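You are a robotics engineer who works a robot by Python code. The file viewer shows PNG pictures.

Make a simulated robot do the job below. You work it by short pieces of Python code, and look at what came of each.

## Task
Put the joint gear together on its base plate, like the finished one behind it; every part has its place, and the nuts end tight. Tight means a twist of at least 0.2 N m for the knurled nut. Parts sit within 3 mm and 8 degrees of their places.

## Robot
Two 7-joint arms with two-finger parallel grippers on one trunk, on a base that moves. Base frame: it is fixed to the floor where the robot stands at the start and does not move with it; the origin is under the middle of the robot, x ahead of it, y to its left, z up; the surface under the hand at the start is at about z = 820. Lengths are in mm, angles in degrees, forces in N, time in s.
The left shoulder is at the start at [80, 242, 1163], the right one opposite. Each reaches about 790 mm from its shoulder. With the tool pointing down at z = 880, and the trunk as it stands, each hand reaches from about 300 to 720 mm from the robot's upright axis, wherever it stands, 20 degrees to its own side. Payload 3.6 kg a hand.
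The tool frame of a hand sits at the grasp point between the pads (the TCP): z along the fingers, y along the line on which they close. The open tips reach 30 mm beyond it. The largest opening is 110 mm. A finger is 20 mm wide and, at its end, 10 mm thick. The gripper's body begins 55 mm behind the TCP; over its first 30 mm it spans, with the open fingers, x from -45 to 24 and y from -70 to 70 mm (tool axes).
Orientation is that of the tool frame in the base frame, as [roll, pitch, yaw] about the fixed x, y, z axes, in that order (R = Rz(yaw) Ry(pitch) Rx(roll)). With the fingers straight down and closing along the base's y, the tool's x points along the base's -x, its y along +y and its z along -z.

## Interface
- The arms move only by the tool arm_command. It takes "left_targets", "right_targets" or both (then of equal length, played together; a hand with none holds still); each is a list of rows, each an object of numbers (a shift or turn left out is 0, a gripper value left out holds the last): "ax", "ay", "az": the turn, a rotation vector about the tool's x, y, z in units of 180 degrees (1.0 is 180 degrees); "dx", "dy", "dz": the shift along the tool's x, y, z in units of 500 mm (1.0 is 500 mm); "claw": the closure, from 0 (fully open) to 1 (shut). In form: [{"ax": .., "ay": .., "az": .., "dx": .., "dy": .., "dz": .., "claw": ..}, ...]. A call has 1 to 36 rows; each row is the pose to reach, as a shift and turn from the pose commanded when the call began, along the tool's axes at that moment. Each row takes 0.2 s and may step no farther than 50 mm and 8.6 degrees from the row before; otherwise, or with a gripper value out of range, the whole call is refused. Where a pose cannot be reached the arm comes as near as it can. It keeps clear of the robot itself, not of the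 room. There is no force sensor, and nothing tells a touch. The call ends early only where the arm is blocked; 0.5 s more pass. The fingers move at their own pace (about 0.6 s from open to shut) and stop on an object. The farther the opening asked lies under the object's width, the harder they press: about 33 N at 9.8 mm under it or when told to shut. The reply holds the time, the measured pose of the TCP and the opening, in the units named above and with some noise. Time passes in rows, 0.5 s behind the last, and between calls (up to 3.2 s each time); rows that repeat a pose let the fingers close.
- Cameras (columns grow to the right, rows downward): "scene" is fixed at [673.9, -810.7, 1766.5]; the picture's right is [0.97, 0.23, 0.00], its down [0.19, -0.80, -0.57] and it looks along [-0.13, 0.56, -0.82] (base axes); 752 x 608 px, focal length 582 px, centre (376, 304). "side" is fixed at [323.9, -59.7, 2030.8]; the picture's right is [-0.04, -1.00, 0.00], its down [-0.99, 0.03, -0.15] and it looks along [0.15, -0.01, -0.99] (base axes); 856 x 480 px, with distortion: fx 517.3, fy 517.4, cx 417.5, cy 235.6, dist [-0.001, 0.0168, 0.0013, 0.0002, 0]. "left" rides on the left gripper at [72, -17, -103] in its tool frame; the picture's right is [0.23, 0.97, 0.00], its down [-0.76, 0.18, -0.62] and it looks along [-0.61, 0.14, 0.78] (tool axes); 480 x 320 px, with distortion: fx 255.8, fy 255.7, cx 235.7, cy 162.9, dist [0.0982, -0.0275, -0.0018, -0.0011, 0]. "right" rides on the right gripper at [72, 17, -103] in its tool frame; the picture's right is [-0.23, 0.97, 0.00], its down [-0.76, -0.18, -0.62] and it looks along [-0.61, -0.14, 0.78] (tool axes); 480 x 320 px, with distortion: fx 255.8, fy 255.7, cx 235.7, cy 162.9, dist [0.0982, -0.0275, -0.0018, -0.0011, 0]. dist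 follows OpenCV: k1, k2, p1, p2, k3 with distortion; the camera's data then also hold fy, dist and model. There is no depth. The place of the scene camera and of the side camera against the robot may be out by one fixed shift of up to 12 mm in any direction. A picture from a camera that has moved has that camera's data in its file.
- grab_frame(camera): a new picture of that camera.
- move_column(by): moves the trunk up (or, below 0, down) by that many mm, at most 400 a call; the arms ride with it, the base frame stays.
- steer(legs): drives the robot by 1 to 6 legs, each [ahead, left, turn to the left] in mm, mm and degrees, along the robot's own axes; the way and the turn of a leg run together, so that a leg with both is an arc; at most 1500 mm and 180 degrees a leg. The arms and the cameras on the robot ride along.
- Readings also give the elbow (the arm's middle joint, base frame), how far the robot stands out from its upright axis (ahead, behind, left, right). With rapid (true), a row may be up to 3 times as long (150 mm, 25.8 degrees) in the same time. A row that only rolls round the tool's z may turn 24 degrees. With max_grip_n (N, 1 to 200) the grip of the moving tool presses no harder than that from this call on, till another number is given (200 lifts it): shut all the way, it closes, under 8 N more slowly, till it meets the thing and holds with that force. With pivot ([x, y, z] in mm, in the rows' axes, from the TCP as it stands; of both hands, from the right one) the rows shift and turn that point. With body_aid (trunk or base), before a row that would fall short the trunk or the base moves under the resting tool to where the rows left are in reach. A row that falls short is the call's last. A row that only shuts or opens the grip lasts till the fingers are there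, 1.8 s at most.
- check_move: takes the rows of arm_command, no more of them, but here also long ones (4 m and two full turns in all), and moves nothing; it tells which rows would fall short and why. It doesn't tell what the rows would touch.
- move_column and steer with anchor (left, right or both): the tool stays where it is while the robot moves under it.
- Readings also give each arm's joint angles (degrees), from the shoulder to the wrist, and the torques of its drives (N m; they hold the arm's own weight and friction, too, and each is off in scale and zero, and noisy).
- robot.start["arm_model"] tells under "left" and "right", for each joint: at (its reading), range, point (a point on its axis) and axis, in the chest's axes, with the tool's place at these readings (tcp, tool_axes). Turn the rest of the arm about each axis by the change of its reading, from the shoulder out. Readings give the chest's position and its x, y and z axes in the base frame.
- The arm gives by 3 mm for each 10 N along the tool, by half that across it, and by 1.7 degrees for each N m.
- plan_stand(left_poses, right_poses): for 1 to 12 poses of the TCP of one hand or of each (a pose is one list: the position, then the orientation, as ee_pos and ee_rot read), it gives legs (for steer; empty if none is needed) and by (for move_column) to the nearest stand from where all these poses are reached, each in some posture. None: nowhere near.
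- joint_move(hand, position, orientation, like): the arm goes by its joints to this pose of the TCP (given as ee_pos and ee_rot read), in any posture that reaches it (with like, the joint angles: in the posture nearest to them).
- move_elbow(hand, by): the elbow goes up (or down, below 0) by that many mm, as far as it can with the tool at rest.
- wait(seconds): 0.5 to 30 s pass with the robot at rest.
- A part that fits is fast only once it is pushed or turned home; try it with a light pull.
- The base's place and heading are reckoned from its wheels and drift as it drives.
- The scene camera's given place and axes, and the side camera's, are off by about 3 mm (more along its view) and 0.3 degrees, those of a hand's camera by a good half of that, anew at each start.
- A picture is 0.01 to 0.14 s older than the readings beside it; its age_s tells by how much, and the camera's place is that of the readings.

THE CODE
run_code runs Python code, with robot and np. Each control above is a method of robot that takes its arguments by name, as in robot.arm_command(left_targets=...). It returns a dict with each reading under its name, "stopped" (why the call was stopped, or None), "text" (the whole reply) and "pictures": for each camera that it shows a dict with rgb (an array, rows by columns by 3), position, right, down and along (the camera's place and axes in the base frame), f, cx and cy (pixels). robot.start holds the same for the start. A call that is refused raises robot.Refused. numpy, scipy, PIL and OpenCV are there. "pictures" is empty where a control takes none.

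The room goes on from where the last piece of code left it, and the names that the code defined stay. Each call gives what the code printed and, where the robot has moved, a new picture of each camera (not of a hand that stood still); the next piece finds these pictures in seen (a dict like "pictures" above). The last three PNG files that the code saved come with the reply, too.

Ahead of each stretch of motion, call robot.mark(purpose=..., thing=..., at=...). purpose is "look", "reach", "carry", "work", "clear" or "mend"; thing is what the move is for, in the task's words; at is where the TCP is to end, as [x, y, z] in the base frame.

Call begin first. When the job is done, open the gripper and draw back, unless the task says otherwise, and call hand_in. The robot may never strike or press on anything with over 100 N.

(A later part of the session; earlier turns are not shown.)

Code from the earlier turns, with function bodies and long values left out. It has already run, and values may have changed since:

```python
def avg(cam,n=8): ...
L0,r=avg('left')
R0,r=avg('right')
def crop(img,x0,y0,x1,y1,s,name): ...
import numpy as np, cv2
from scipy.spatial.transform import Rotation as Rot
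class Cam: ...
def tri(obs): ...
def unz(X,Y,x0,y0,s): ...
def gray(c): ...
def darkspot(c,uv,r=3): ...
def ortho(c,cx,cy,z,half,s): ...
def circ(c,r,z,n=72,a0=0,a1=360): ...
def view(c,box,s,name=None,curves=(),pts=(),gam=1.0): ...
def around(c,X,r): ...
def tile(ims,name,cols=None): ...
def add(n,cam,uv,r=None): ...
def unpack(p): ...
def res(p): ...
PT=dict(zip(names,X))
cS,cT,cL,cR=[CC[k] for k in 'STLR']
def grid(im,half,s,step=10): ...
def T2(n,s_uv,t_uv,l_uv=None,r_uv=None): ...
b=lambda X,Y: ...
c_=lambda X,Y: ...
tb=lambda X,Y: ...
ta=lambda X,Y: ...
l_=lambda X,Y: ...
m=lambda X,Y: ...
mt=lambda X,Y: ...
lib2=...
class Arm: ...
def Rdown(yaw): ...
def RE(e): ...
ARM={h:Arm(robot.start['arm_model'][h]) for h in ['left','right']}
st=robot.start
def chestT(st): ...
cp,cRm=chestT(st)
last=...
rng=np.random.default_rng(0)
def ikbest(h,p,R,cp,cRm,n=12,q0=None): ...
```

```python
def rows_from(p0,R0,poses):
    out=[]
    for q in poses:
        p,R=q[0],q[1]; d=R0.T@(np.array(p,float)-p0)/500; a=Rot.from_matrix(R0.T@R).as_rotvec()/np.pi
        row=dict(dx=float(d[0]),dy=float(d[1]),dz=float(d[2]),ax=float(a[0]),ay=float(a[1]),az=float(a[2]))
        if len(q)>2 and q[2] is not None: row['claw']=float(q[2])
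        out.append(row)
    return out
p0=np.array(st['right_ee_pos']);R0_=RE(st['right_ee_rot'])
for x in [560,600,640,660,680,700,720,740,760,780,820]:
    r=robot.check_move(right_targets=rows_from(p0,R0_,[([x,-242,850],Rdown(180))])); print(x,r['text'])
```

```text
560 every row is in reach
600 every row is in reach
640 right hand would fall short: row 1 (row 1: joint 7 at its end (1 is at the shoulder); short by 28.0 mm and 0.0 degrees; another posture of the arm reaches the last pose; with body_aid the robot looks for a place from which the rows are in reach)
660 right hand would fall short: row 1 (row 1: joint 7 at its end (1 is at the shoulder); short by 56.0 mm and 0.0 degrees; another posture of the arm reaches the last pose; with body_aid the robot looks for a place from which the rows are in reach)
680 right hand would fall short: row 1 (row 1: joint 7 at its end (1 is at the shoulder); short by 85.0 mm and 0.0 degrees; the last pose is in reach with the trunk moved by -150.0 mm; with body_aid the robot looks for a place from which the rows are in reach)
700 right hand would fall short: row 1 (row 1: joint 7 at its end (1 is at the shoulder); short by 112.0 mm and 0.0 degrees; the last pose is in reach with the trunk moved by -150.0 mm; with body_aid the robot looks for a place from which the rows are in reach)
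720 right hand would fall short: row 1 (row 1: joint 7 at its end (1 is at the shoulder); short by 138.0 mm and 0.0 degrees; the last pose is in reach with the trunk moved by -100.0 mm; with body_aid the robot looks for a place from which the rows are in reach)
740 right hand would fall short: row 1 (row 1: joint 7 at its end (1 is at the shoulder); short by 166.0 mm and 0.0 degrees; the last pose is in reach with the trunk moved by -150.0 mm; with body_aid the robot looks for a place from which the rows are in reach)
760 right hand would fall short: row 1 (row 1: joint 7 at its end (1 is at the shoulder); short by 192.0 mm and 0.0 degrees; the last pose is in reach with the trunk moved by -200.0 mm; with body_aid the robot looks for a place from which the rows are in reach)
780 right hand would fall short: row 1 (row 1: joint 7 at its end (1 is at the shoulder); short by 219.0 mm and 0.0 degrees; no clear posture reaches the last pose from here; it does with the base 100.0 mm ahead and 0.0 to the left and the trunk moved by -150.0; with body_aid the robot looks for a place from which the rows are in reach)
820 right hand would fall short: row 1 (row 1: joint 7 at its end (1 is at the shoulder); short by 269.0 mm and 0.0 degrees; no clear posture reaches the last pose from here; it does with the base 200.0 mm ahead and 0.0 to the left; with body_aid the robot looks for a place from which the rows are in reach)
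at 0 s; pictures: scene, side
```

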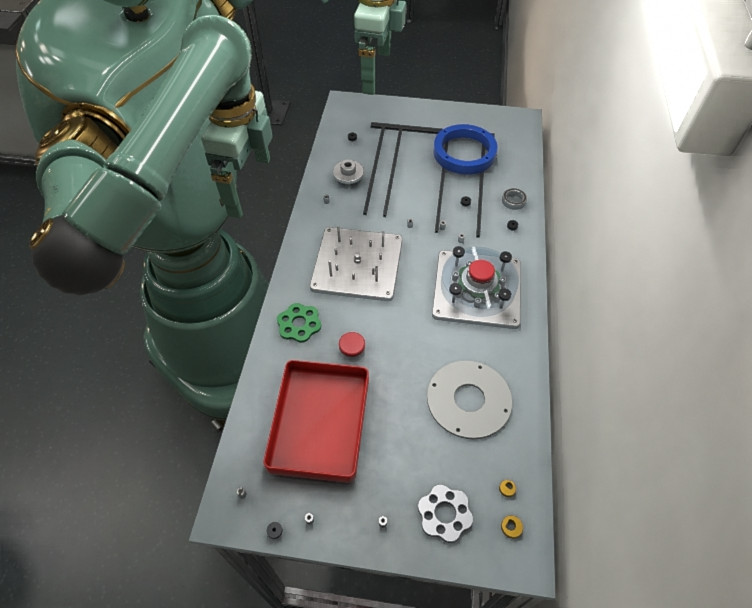

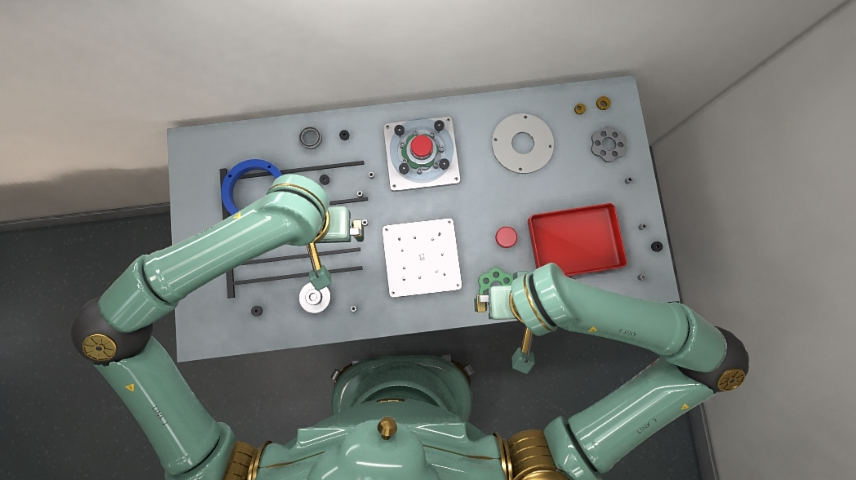

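```python
A=[];Cc=[]
for i in range(10):
    r=robot.wait(seconds=0.5)
    d=robot.grab_frame(camera='left')['pictures']['left']; e=robot.grab_frame(camera='right')['pictures']['right']
    A.append(np.r_[r['left_ee_pos'],r['right_ee_pos'],r['left_gripper_width'],r['chest position'],r['robot x, y, heading']])
    Cc.append(np.r_[d['position'],e['position'],np.degrees(Rot.from_matrix(Rdown(180).T@RE(r['left_ee_rot'])).as_rotvec()),r['left_joint torques'][-3:],np.degrees(d['along'][:2])])
A=np.array(A);Cc=np.array(Cc);print(A);print(Cc);print(A.std(0),Cc.std(0)); print(r['text'])
```

```text
[[ 466.7   88.9 1187.3  343.7 -227.4 1179.8  109.9   60.1    0.1 1166.5   -2.    -0.9   -0.2]
 [ 466.6   88.8 1187.3  343.2 -227.5 1180.3  109.9   60.1    0.1 1166.5   -2.    -0.9   -0.2]
 [ 466.6   88.8 1187.3  343.2 -227.6 1180.3  109.9   60.     0.1 1166.5   -2.    -0.9   -0.2]
 [ 466.6   88.8 1187.4  343.2 -227.5 1180.3  109.9   60.     0.1 1166.5   -2.    -0.9   -0.2]
 [ 466.6   88.9 1187.3  343.2 -227.5 1180.3  109.9   60.     0.1 1166.5   -2.    -0.9   -0.2]
 [ 466.6   88.8 1187.4  343.2 -227.5 1180.3  109.9   60.     0.1 1166.5   -2.    -0.9   -0.2]
 [ 466.6   88.8 1187.3  343.2 -227.5 1180.3  109.9   60.     0.1 1166.5   -2.    -0.9   -0.2]
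 [ 466.6   88.8 1187.3  343.2 -227.5 1180.3  109.9   60.     0.1 1166.5   -2.    -0.9   -0.2]
 [ 466.6   88.8 1187.3  343.2 -227.5 1180.3  109.9   60.     0.1 1166.5   -2.    -0.9   -0.2]
 [ 466.6   88.9 1187.3  343.2 -227.5 1180.3  109.9   60.     0.1 1166.5   -2.    -0.9   -0.2]]
[[ 394.     71.2  1290.5   272.8  -209.8  1281.5    -0.1     0.2    -0.1     0.01   -0.05    0.07   34.77    8.1 ]
 [ 393.9    71.2  1290.6   272.3  -209.9  1281.9    -0.1     0.1     0.     -0.03    0.      0.06   34.78    8.1 ]
 [ 393.9    71.2  1290.6   272.3  -210.   1281.9    -0.1     0.1     0.      0.06   -0.05    0.08   34.78    8.1 ]
 [ 393.9    71.3  1290.6   272.3  -209.9  1281.9    -0.1     0.1    -0.1    -0.01   -0.02    0.06   34.78    8.1 ]
 [ 393.9    71.3  1290.6   272.3  -209.9  1281.9    -0.1     0.1    -0.1     0.03   -0.04    0.03   34.78    8.1 ]
 [ 393.9    71.3  1290.6   272.3  -209.9  1281.9    -0.1     0.1    -0.1     0.01   -0.04    0.07   34.78    8.1 ]
 [ 393.9    71.3  1290.6   272.3  -209.9  1281.9    -0.1     0.1    -0.1     0.01   -0.06    0.01   34.78    8.1 ]
 [ 393.9    71.2  1290.6   272.3  -209.9  1281.9    -0.1     0.1    -0.1    -0.03   -0.01    0.09   34.78    8.1 ]
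 [ 393.9    71.3  1290.6   272.3  -209.9  1281.9    -0.1     0.1    -0.1     0.04   -0.03    0.08   34.78    8.1 ]
 [ 393.9    71.3  1290.6   272.3  -209.9  1281.9    -0.1     0.1    -0.1    -0.03   -0.04    0.1    34.78    8.1 ]]
[0.03 0.05 0.04 0.15 0.04 0.15 0.   0.04 0.   0.   0.   0.   0.  ] [0.03 0.05 0.03 0.15 0.04 0.12 0.   0.03 0.04 0.03 0.02 0.03 0.   0.  ]
clock: 5.1
left_ee_pos: [466.6, 88.9, 1187.3]
left_ee_rot: [179.9, -0.1, -179.9]
left_gripper_width: 109.9
left_joint angles: [134.5, 23.1, -98.1, 89.2, 162.3, -119.1, 106.1]
left_joint torques: [12.84, -0.5, 6.21, -2.85, -0.03, -0.04, 0.1]
left_elbow: [325.5, 336.5, 1332.0]
right_ee_pos: [343.2, -227.5, 1180.3]
right_ee_rot: [-180.0, 0.0, -180.0]
right_gripper_width: 109.9
right_joint angles: [127.8, 55.0, -78.4, 123.6, -108.8, 138.8, -157.1]
right_joint torques: [10.38, -3.71, 4.68, -2.78, -0.02, -0.01, -0.09]
right_elbow: [254.2, -480.6, 1262.6]
trunk travel left (down, up): [-280.0, 483.0]
robot x, y, heading: [-2.0, -0.9, -0.2]
stands out: [522.0, 270.0, 404.0, 547.0]
chest position: [60.0, 0.1, 1166.5]
chest axes: [[0.986, 0.0, -0.1667], [0.0, 1.0, 0.0001], [0.1667, -0.0001, 0.986]]
at 5 s; pictures: scene, side
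```

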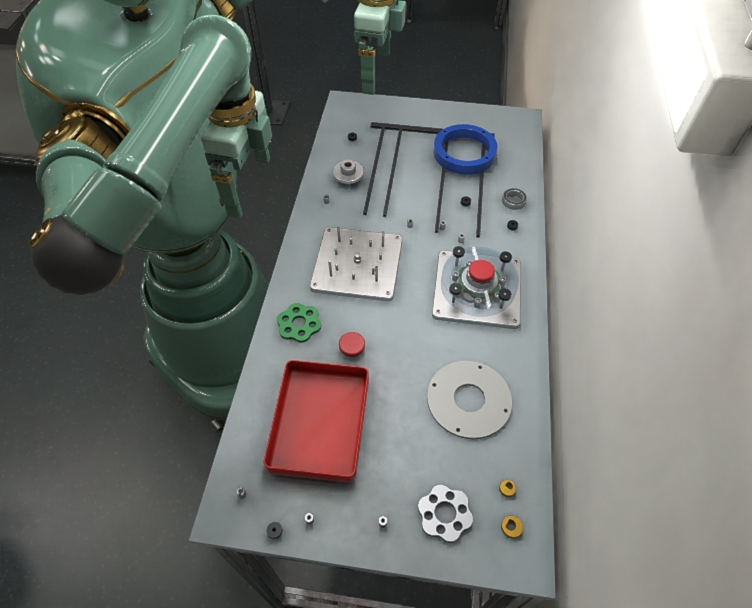

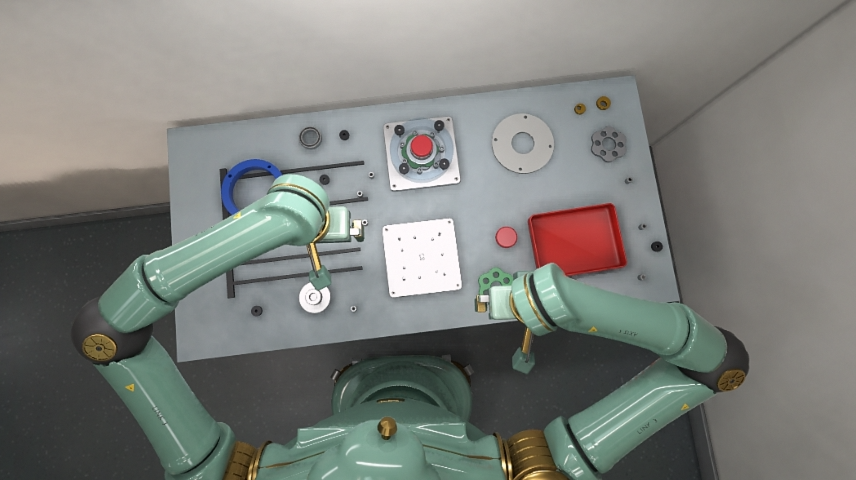

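```python
st=r
def chest_at(bx,by,hd,dz=0,pitch=9.6,cx=62):
    Rz=Rot.from_euler('z',hd,degrees=True).as_matrix()
    return np.array([bx,by,0])+Rz@np.array([cx,0,1166.5+dz]), Rz@Rot.from_euler('y',pitch,degrees=True).as_matrix()
def track(h,q,cp,cRm,p1,yaw1,yaw0):
    a=ARM[h]; p0,R0=a.fk(q); p0=cp+cRm@p0; rs=a.rng.copy(); a.rng=a.rng.copy(); a.rng[6]=[-720,720]
    for t in np.linspace(0,1,14)[1:]:
        q,e,er=a.ik(cRm.T@(p0+(np.array(p1)-p0)*t-cp),cRm.T@Rdown(yaw0+(yaw1-yaw0)*t),q)
    a.rng=rs
    el=cp+cRm@a.fk(q,True)[2][3]
    return q,e,el
for (bx,by,hd) in [(135,-280,18),(130,-240,15)]:
  cp,cRm=chest_at(bx,by,hd); print('stand',bx,by,hd,'shoulders',cp+cRm@[19.3,-241.6,0],cp+cRm@[19.3,241.6,0])
  for h,L in [('right',dict(plate=(466,-80),cam1=(830,-540),cam2=(817,-482),grey=(727,-544),rolE=(633,-579),rolF=(520,-600),rolG=(402,-587),green=(395,-254),cover=(736,-334),cap=(505,-278))),('left',dict(plate=(466,-80),rolA=(353,80),rolB=(551,50),rolD=(666,33),flange=(381,167),ring=(580,280)))]:
    for n,xy in L.items():
        q,e,el=track(h,np.array(st[h+'_joint angles']),cp,cRm,[*xy,852],180,180+hd)
        print(h,n,q.round(0),round(e,1),'elbow',el.round(0))
```

```text
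stand 135 -280 18 shoulders [ 286.72 -484.74 1163.28] [ 137.41  -25.19 1163.28]
right plate [  82.   -2.  -95.   92. -141.  105.  -99.] 0.0 elbow [ 555. -354. 1068.]
right cam1 [  87.   50.  -93.   55. -116.   90. -183.] 0.1 elbow [ 563. -625. 1114.]
right cam2 [  87.   47.  -91.   62. -120.   91. -173.] 0.0 elbow [ 568. -613. 1111.]
right grey [  87.   68.  -96.   92. -121.   87. -163.] 0.0 elbow [ 505. -707. 1130.]
right rolE [  89.   85. -102.  113. -124.   83. -155.] 0.0 elbow [ 434. -761. 1147.]
right rolF [  91.  103. -112.  134. -133.   80. -150.] 0.0 elbow [ 340. -794. 1159.]
right rolG [  84.  118. -120.  143. -146.   74. -144.] 63.5 elbow [ 256. -796. 1184.]
right green [  81.   20. -103.  135. -151.  108.  -79.] 0.0 elbow [ 582. -474. 1059.]
right cover [  85.   39.  -90.   83. -129.   95. -146.] 0.0 elbow [ 581. -572. 1099.]
right cap [  80.   36.  -95.  126. -145.  104. -103.] 0.0 elbow [ 578. -557. 1071.]
left plate [  92.   29. -106.  119.  101.  -92.  102.] 0.0 elbow [ 368.  182. 1116.]
left rolA [  87.   71. -106.  138.   92.  -90.   80.] 0.0 elbow [ 167.  285. 1127.]
left rolB [ 88.  39. -96.  98. 107. -93.  71.] 0.0 elbow [ 326.  219. 1108.]
left rolD [ 88.  18. -92.  62. 111. -95.  55.] 0.0 elbow [ 400.  133. 1099.]
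left flange [  87.   77. -101.  124.   99.  -86.   57.] 0.0 elbow [ 135.  287. 1137.]
left ring [ 84.  44. -86.  59. 112. -94.  25.] 0.0 elbow [ 300.  235. 1101.]
stand 130 -240 15 shoulders [ 270.8  -452.4  1163.28] [ 145.74   14.34 1163.28]
right plate [  82.    1.  -96.   98. -141.  105. -100.] 0.0 elbow [ 553. -355. 1067.]
right cam1 [  87.   44.  -93.   44. -115.   91. -193.] 0.0 elbow [ 552. -581. 1111.]
right cam2 [  87.   44.  -92.   54. -118.   91. -181.] 0.1 elbow [ 553. -579. 1110.]
right grey [  87.   66.  -96.   85. -119.   87. -170.] 0.0 elbow [ 485. -678. 1128.]
right rolE [  90.   83. -102.  107. -122.   82. -163.] 0.0 elbow [ 411. -732. 1146.]
right rolF [  94.  103. -112.  128. -130.   81. -159.] 0.0 elbow [ 310. -763. 1157.]
right rolG [  83.  119. -116.  143. -141.   73. -152.] 27.9 elbow [ 222. -761. 1187.]
right green [  86.   24. -109.  139. -148.  101.  -78.] 0.0 elbow [ 573. -478. 1085.]
right cover [  86.   39.  -90.   81. -128.   95. -151.] 0.0 elbow [ 560. -556. 1100.]
right cap [  80.   40.  -95.  128. -145.  103. -108.] 0.0 elbow [ 551. -562. 1076.]
left plate [  93.   25. -107.  119.  101.  -90.  109.] 0.0 elbow [ 401.  191. 1120.]
left rolA [  88.   67. -109.  143.   90.  -91.   91.] 0.0 elbow [ 211.  319. 1124.]
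left rolB [ 89.  38. -98. 102. 106. -92.  78.] 0.0 elbow [ 350.  246. 1111.]
left rolD [ 88.  19. -94.  66. 111. -94.  62.] 0.0 elbow [ 414.  163. 1101.]
left flange [  88.   77. -104.  130.   96.  -86.   67.] 0.0 elbow [ 159.  327. 1137.]
left ring [ 85.  50. -88.  71. 112. -93.  34.] 0.0 elbow [ 298.  283. 1107.]
at 5 s; pictures: none, as the robot has not moved
```

```python
s0=robot.start
HE={}
for h,d in [('left',L0),('right',R0)]:
    pass
Hs={h:[] for h in ARM}
for h in ARM:
    d=robot.grab_frame(camera=h)['pictures'][h]; c=Cam(d); Rt=RE(st[h+'_ee_rot']); pt=np.array(st[h+'_ee_pos'])
    HE[h]=(Rt.T@(c.p-pt),Rt.T@c.R); print(h,HE[h][0]); print(np.round(HE[h][1].T*100,2))
def seg(a,b,n=30): return np.linspace(np.array(a,float),np.array(b,float),n)
ims=[]
for h,d in [('left',L0),('right',R0)]:
    c=Cam(d,*HE[h]); cv=[]
    for sg in (1,-1):
        y=sg*55; y2=sg*65
        cv+=[(seg([10,y,30],[10,y,-30]),(255,0,0)),(seg([-10,y,30],[-10,y,-30]),(255,0,0)),(seg([10,y,30],[-10,y,30],10),(255,0,0)),(seg([10,y2,30],[10,y2,-30],13),(255,255,0)),(seg([10,y2+sg*5,30],[10,y2+sg*5,-30],13),(0,255,255)),(seg([10,y2+sg*10,30],[10,y2+sg*10,-30],13),(255,0,255))]
    view(c,(0,50,480,280),3,'a.png' if h=='left' else 'b.png',cv,gam=.6)
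view(cS,(190,110,290,230),8,'c.png',gam=.8)
```

```text
left [  72.91  -17.29 -103.2 ]
[[ 22.61  97.41   0.3 ]
 [-76.06  17.84 -62.43]
 [-60.86  13.89  78.12]]
right [  70.9   17.6 -101.6]
[[-22.65  97.4    0.04]
 [-76.24 -17.71 -62.24]
 [-60.62 -14.13  78.27]]
a.png origin 0 50 scale 3
b.png origin 0 50 scale 3
c.png origin 190 110 scale 8
at 5 s; pictures: a.png, b.png, c.png
```

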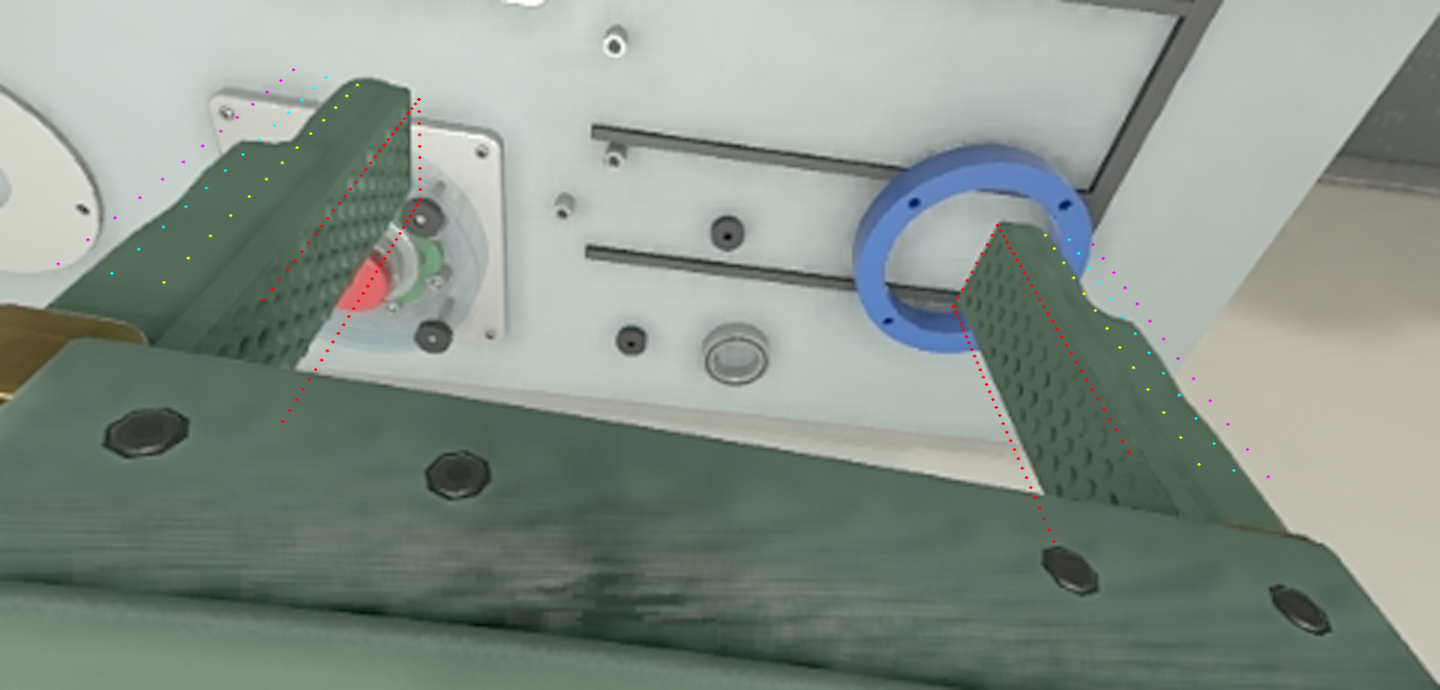

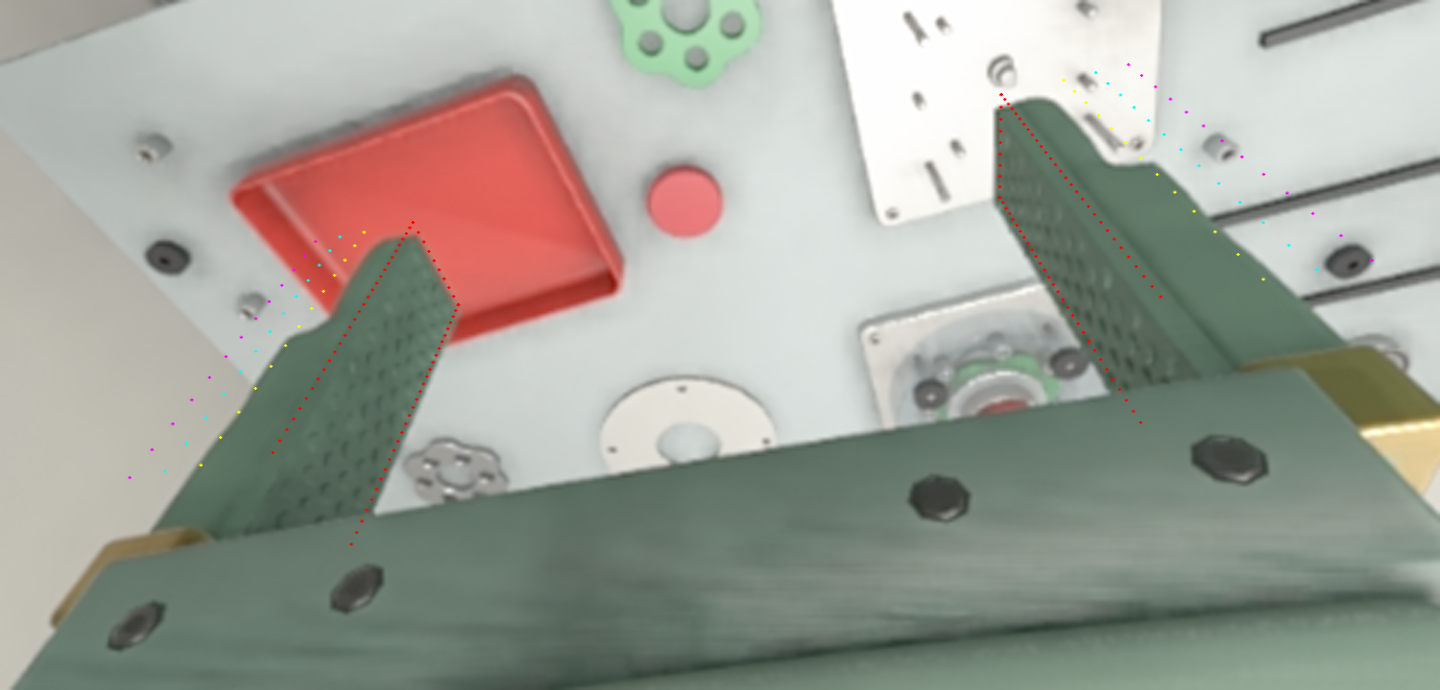

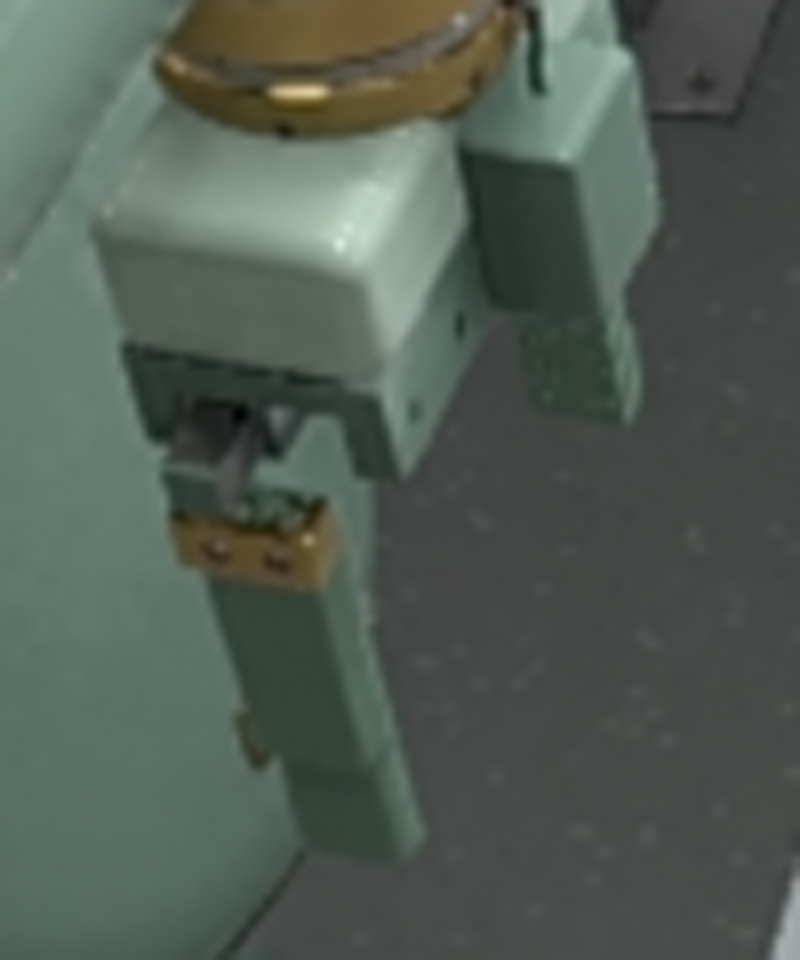

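```python
lib3=r'''
import pickle
def Rz(a): return Rot.from_euler('z',a,degrees=True).as_matrix()
def claw(w): return float(np.clip(1-w/110.,0,1))
def toW(p,R=None):
    Q=Rz(OFF[2]); pw=Q@(np.array(p,float)-PIV)+PIV+[OFF[0],OFF[1],0]
    return pw if R is None else (pw,Q@R)
def toO(p,R=None):
    Q=Rz(-OFF[2]); po=Q@(np.array(p,float)-PIV-[OFF[0],OFF[1],0])+PIV
    return po if R is None else (po,Q@R)
def yawof(R): return np.degrees(np.arctan2(R[1,0],R[0,0]))
def wrap(a): return (a+180)%360-180
def meas(h): return toW(ST[h+'_ee_pos'],RE(ST[h+'_ee_rot']))
def cmd(h): return toW(*CMD[h])
def upd(r):
    global ST
    ST=r; LOG.append({k:v for k,v in r.items() if k!='pictures'})
    if r['stopped']: print('STOPPED:',r['stopped'])
    if 'short' in r['text'] or 'block' in r['text']: print([l for l in r['text'].split('\n') if 'short' in l or 'block' in l])
def tell(h,tag=''):
    p,R=meas(h); pc,Rc=cmd(h)
    print(tag,h[0],'p',p.round(2),'yaw %.1f'%yawof(R),'p-cmd',(p-pc).round(2),'rot-cmd',np.degrees(Rot.from_matrix(R@Rc.T).as_rotvec()).round(2),'w',ST[h+'_gripper_width'],'q',np.round(ST[h+'_joint angles']).astype(int),'t7',ST[h+'_joint torques'][6])
def plan(h,wps,yaw=None,R=None,w=None,vmax=42,acc=14,blend=45,turn=(0.,1.),wspan=(0.,.8),rmax=8.0,dyaw=None):
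    """smooth path through world points; yaw: end heading (nearest way unless dyaw); returns [(p,R,claw)]"""
    p0,R0=cmd(h); P=[p0]+[np.array(q,float) for q in wps]
    pts=[P[0]]
    for i in range(1,len(P)-1):
        a,b,c=P[i-1],P[i],P[i+1]; la,lc=np.linalg.norm(b-a),np.linalg.norm(c-b)
        if la<1e-6 or lc<1e-6: continue
        A=b+(a-b)/la*min(blend,la*.5); C=b+(c-b)/lc*min(blend,lc*.5)
        pts+=[(1-t)**2*A+2*t*(1-t)*b+t*t*C for t in np.linspace(0,1,12)]
    pts.append(P[-1]); pts=np.array(pts); s=np.r_[0,np.cumsum(np.linalg.norm(np.diff(pts,axis=0),axis=1)+1e-9)]; L=s[-1]
    R1=R if R is not None else (Rdown(yaw) if yaw is not None else R0)
    if dyaw is not None and R is None and yaw is None: R1=Rz(dyaw)@R0
    dy=wrap(yawof(R1)-yawof(R0)) if dyaw is None else dyaw
    rest=Rot.from_matrix((Rz(dy)@R0).T@R1).as_rotvec(); ang=abs(dy)+np.degrees(np.linalg.norm(rest))
    u=np.linspace(0,1,400); X=np.stack([np.interp(u*L,s,pts[:,k]) for k in range(3)],1)
    f=np.clip((u-turn[0])/(turn[1]-turn[0]),0,1)
    cost=np.maximum(np.linalg.norm(np.diff(X,axis=0),axis=1)/vmax,np.diff(f)*ang/rmax); T=np.r_[0,np.cumsum(cost+1e-9)]
    a=acc/vmax; n=1
    while True:
        k=np.arange(n); v=np.minimum(1,np.minimum((k+.8)*a,(n-k-.4)*a))
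        if v.sum()>=T[-1]: break
        n+=1
    uu=np.interp(np.cumsum(v)/v.sum()*T[-1],T,u); out=[]
    for x in uu:
        g=float(np.interp(x,u,f)); p=np.array([np.interp(x,u,X[:,k]) for k in range(3)])
        c=None
        if w is not None:
            w0=GRIP[h]; e=np.clip((x-wspan[0])/(wspan[1]-wspan[0]),0,1); c=claw(w0+(w-w0)*e) if e>0 else None
        out.append((p,Rz(dy*g)@R0@Rot.from_rotvec(rest*g).as_matrix(),c))
    return out
def _rows(h,poses): return rows_from(*CMD[h],[(*toO(q[0],q[1]),q[2]) for q in poses])
def check(**paths):
    for h,ps in paths.items():
        k=max(1,-(-len(ps)//35)); ps=ps[k-1::k]+([ps[-1]] if k>1 else [])
        print(h,len(ps),robot.check_move(**{h+'_targets':_rows(h,ps)})['text'])
def run(quiet=False,kw={},**paths):
    n=max(len(p) for p in paths.values()); paths={h:list(p)+[p[-1]]*(n-len(p)) for h,p in paths.items()}
    for i in range(0,n,36):
        r=robot.arm_command(**{h+'_targets':_rows(h,p[i:i+36]) for h,p in paths.items()},**kw)
        for h,p in paths.items():
            q=p[i:i+36]; CMD[h]=toO(q[-1][0],q[-1][1])
            for z in q:
                if z[2] is not None: GRIP[h]=(1-z[2])*110
        upd(r)
        if r['stopped'] or 'short' in r['text']:
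            print(r['text']); raise RuntimeError('move ended early')
    if not quiet:
        for h in paths: tell(h)
    return r
def grip(h,w,n=1,**kw):
    p,R=cmd(h); return run(**{h:[(p,R,claw(w))]*n},kw=kw)
def mark(purpose,thing,at): robot.mark(purpose=purpose,thing=thing,at=[float(x) for x in at])
def snap(h,n=6,tag=''):
    d,_=avg(h,n); v=dict(h=h,d=d,stand=STAND,tag=tag,w=ST[h+'_gripper_width'],ee=(np.array(ST[h+'_ee_pos']),RE(ST[h+'_ee_rot'])),q=ST[h+'_joint angles'],obs={},id=len(VIEWS))
    VIEWS.append(v); return v
def vcam(v,D=None,off=None):
    c=Cam(v['d']); D=DHE[v['h']] if D is None else D; o=OFFS[v['stand']] if off is None else off
    p=c.p+c.R@D[:3]; R=c.R@Rot.from_rotvec(np.radians(D[3:])).as_matrix(); Q=Rz(o[2])
    return Cam(v['d'],Q@(p-PIV)+PIV+[o[0],o[1],0],Q@R)
def vtool(v):
    c=Cam(v['d']); t,Rm=HE[v['h']]; R=c.R@Rm.T; o=OFFS[v['stand']]; Q=Rz(o[2])
    return Q@(c.p-R@t-PIV)+PIV+[o[0],o[1],0],Q@R
def tcam(v):
    """the hand camera in tool axes"""
    c=vcam(v); p,R=vtool(v); return Cam(v['d'],R.T@(c.p-p),R.T@c.R)
'''
open('lib3.py','w').write(lib3); exec(lib3)
ST=st; LOG=[]; VIEWS=[]; STAND=0; OFFS={0:np.zeros(3)}; OFF=OFFS[0]; PIV=np.array([465.75,-79.5,0])
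DHE={'left':np.zeros(6),'right':np.zeros(6)}
CMD={h:(np.array(ST[h+'_ee_pos']),RE(ST[h+'_ee_rot'])) for h in ARM}; GRIP={'left':110.,'right':110.}
for h,d in [('left',L0),('right',R0)]:
    VIEWS.append(dict(h=h,d=d,stand=0,tag='start',w=109.9,ee=(np.array(s0[h+'_ee_pos']),RE(s0[h+'_ee_rot'])),obs={},id=len(VIEWS)))
g=PT['rolG']; a=PT['rolA']
pr=plan('right',[[g[0],g[1],990],[g[0],g[1],895]],yaw=100,w=30,blend=120)
pl=plan('left',[[a[0]+10,a[1],990],[a[0],a[1],895]],yaw=150,w=30,blend=120)
check(right=pr,left=pl)
for h,ps in [('right',pr),('left',pl)]: print(np.array([np.r_[p,yawof(R),c] for p,R,c in ps]))
```

```text
right 15 every row is in reach
left 11 every row is in reach
[[ 344.73 -236.76 1175.4   178.28    0.02]
 [ 348.18 -257.59 1164.36  174.41    0.06]
 [ 353.53 -289.99 1147.19  168.39    0.13]
 [ 359.27 -324.7  1128.8   161.94    0.21]
 [ 365.01 -359.42 1110.41  155.48    0.28]
 [ 370.75 -394.13 1092.01  149.03    0.35]
 [ 376.49 -428.85 1073.62  142.58    0.43]
 [ 382.24 -463.56 1055.23  136.13    0.5 ]
 [ 387.95 -498.13 1036.56  129.68    0.57]
 [ 393.46 -531.44 1015.68  123.23    0.65]
 [ 398.47 -561.71  990.58  116.78    0.72]
 [ 402.11 -583.75  958.18  110.32    0.73]
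 [ 402.59 -586.67  924.12  104.73    0.73]
 [ 402.59 -586.67  902.94  101.29    0.73]
 [ 402.59 -586.67  895.    100.      0.73]]
[[ 461.93   88.52 1178.4   179.14    0.03]
 [ 451.44   87.68 1158.37  176.99    0.09]
 [ 435.11   86.37 1127.22  173.65    0.19]
 [ 417.61   84.96 1093.84  170.07    0.3 ]
 [ 400.5    83.59 1060.27  166.48    0.41]
 [ 384.55   82.35 1026.12  162.9     0.52]
 [ 370.57   81.31  991.12  159.32    0.63]
 [ 360.17   80.65  954.91  155.73    0.73]
 [ 356.07   80.58  922.5   152.63    0.73]
 [ 353.97   80.58  902.5   150.72    0.73]
 [ 353.18   80.58  895.    150.      0.73]]
at 5 s; pictures: scene, side
```

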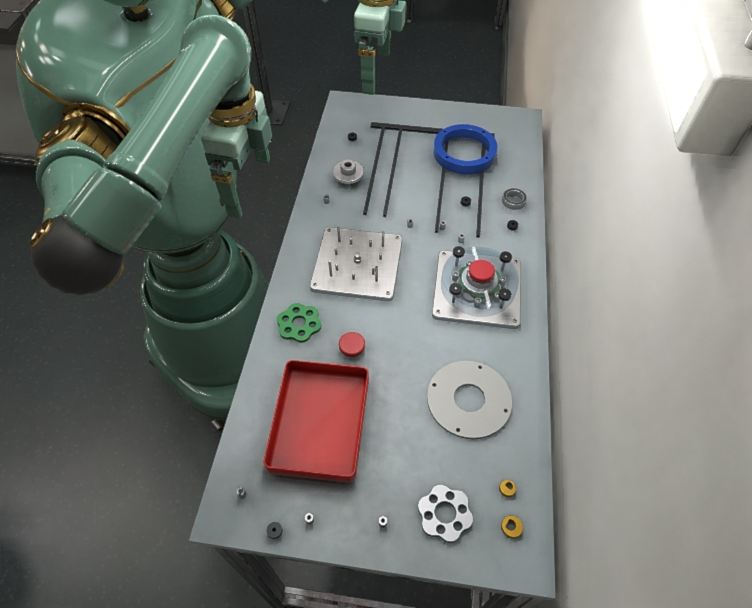

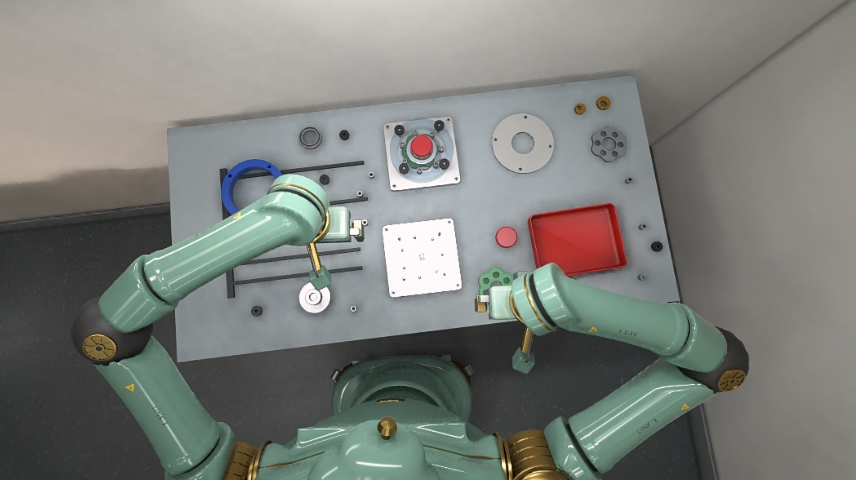

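```python
mark('reach','rollers (one for each hand)',[g[0],g[1],853])
run(right=pr,left=pl)
print(ST['chest position'],ST['trunk travel left (down, up)'])
vr=snap('right',tag='rolG hover'); vl=snap('left',tag='rolA hover')
ims=[]
for v,n in [(vr,'rolG'),(vl,'rolA')]:
    c=vcam(v); X=PT[n]; ims.append(view(c,around(c,X,45),7,None,[circ(X,6,833,24),circ(X,6,819,24)]))
tile(ims,'a.png'); view(vcam(vl),(0,0,480,230),3,'b.png')
```

```text
r p [ 405.  -585.6  895.6] yaw 100.0 p-cmd [2.41 1.07 0.6 ] rot-cmd [0.06 0.21 0.  ] w 29.8 q [  98   86 -102   86 -116   91 -128] t7 -0.15
 l p [353.6  80.7 896.8] yaw 150.2 p-cmd [0.42 0.12 1.8 ] rot-cmd [-0.4   0.11  0.2 ] w 29.5 q [  95   28 -102  125  108  -97   98] t7 0.09
[60.5, -0.8, 1168.1] [-280.0, 483.0]
b.png origin 0 0 scale 3
at 9 s; pictures: scene, right, left, side, a.png, b.png
```

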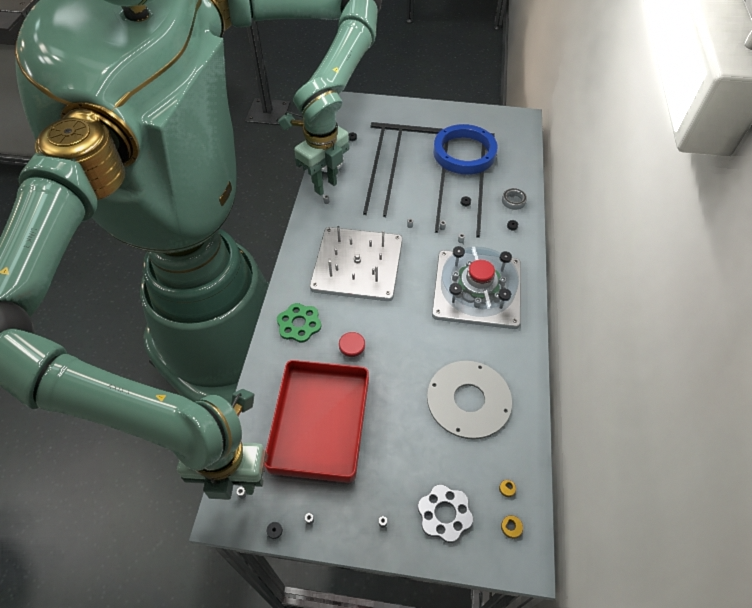

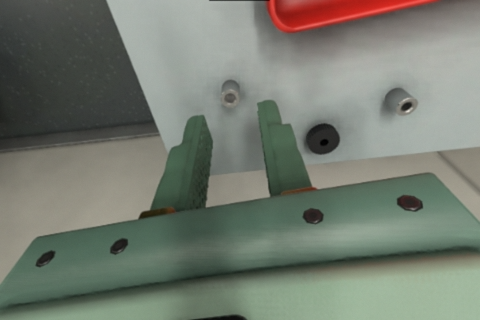

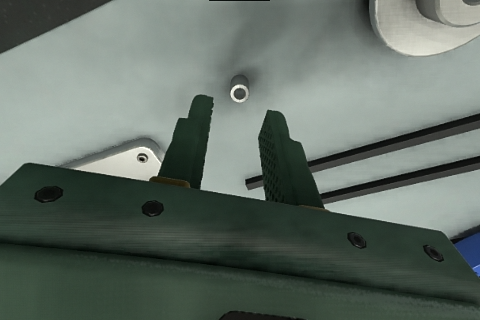

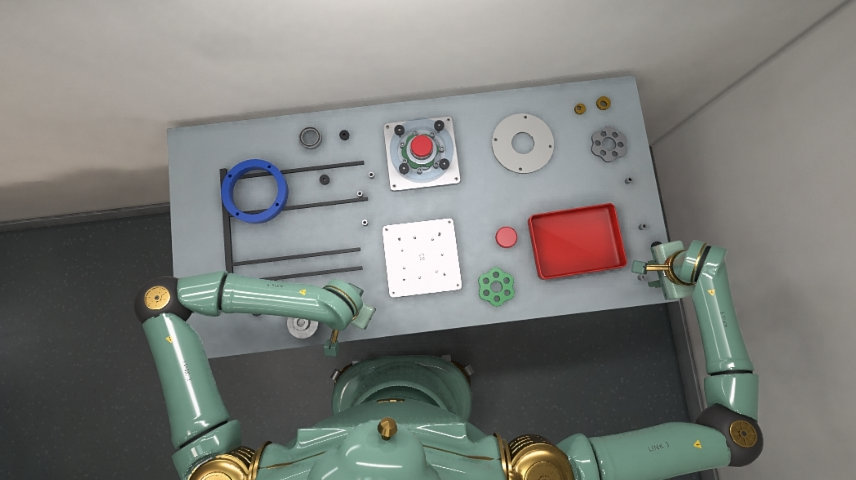

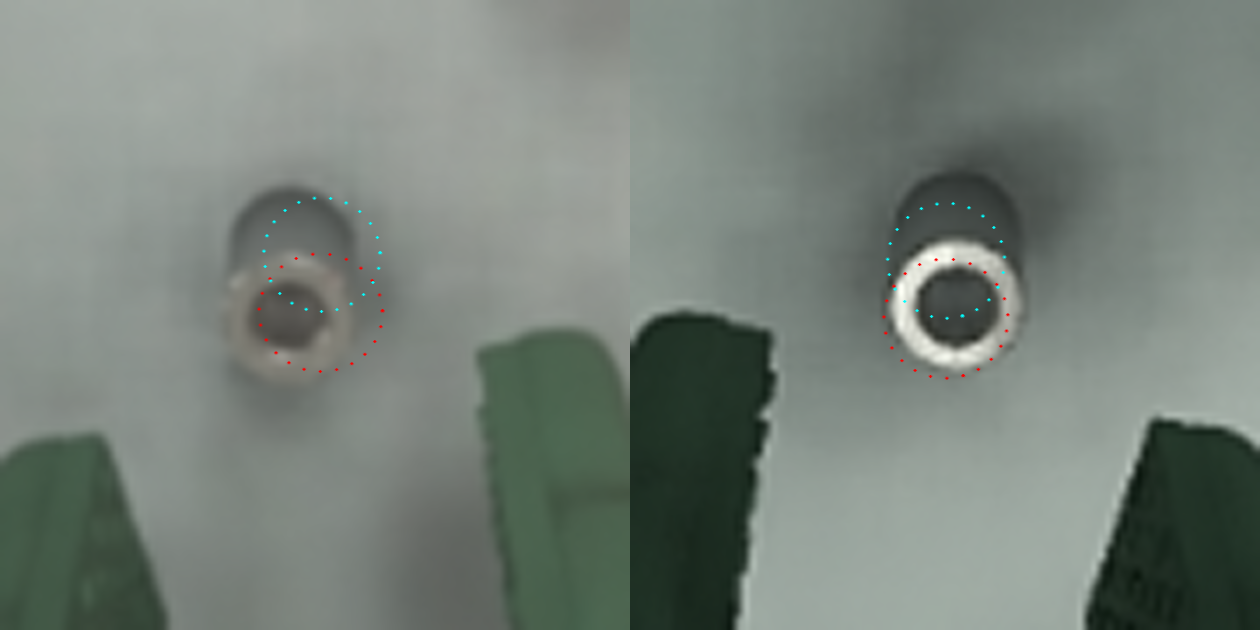

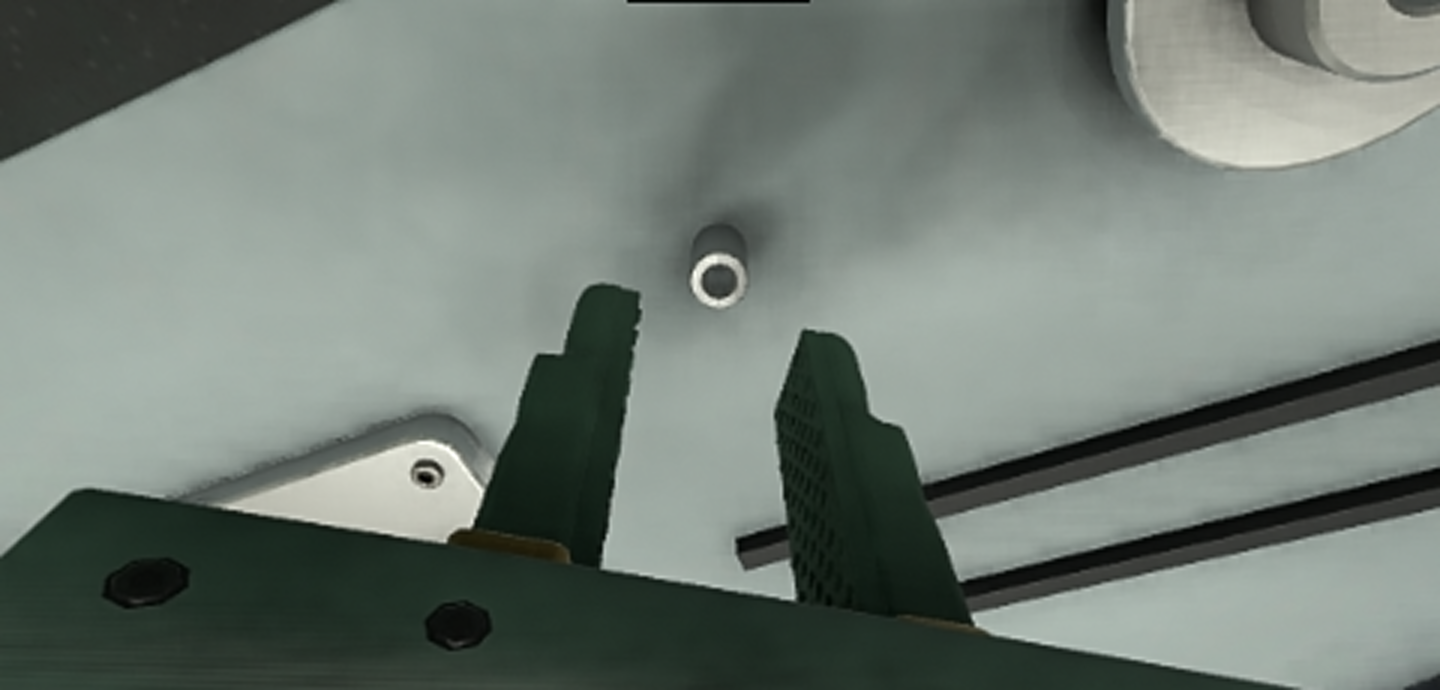

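```python
ims=[]
for v in [VIEWS[0],vl,VIEWS[1],vr]:
    c=tcam(v); w=v['w']/2
    for sg in (-1,1):
        y=sg*w
        cv=[(seg([10,y,30],[10,y,10],11),(255,0,0)),(seg([-10,y,30],[-10,y,10],11),(255,0,0)),(seg([10,y,30],[-10,y,30],11),(255,0,0)),(seg([10,y,30],[10,y+sg*10,30],6),(255,255,0))]
        u=np.round(c.proj([3,y,26])); ims.append(view(c,(u[0]-26,u[1]-26,u[0]+26,u[1]+26),7,None,cv,gam=.55)); print(v['h'],v['w'],sg,u-26)
tile(ims,'a.png',4)
```

```text
left 109.9 -1 [111.  72.]
left 109.9 1 [302. 112.]
left 29.5 -1 [187.  89.]
left 29.5 1 [237.  99.]
right 109.9 -1 [115. 111.]
right 109.9 1 [309.  71.]
right 29.8 -1 [181.  98.]
right 29.8 1 [233.  87.]
at 9 s; pictures: a.png
```

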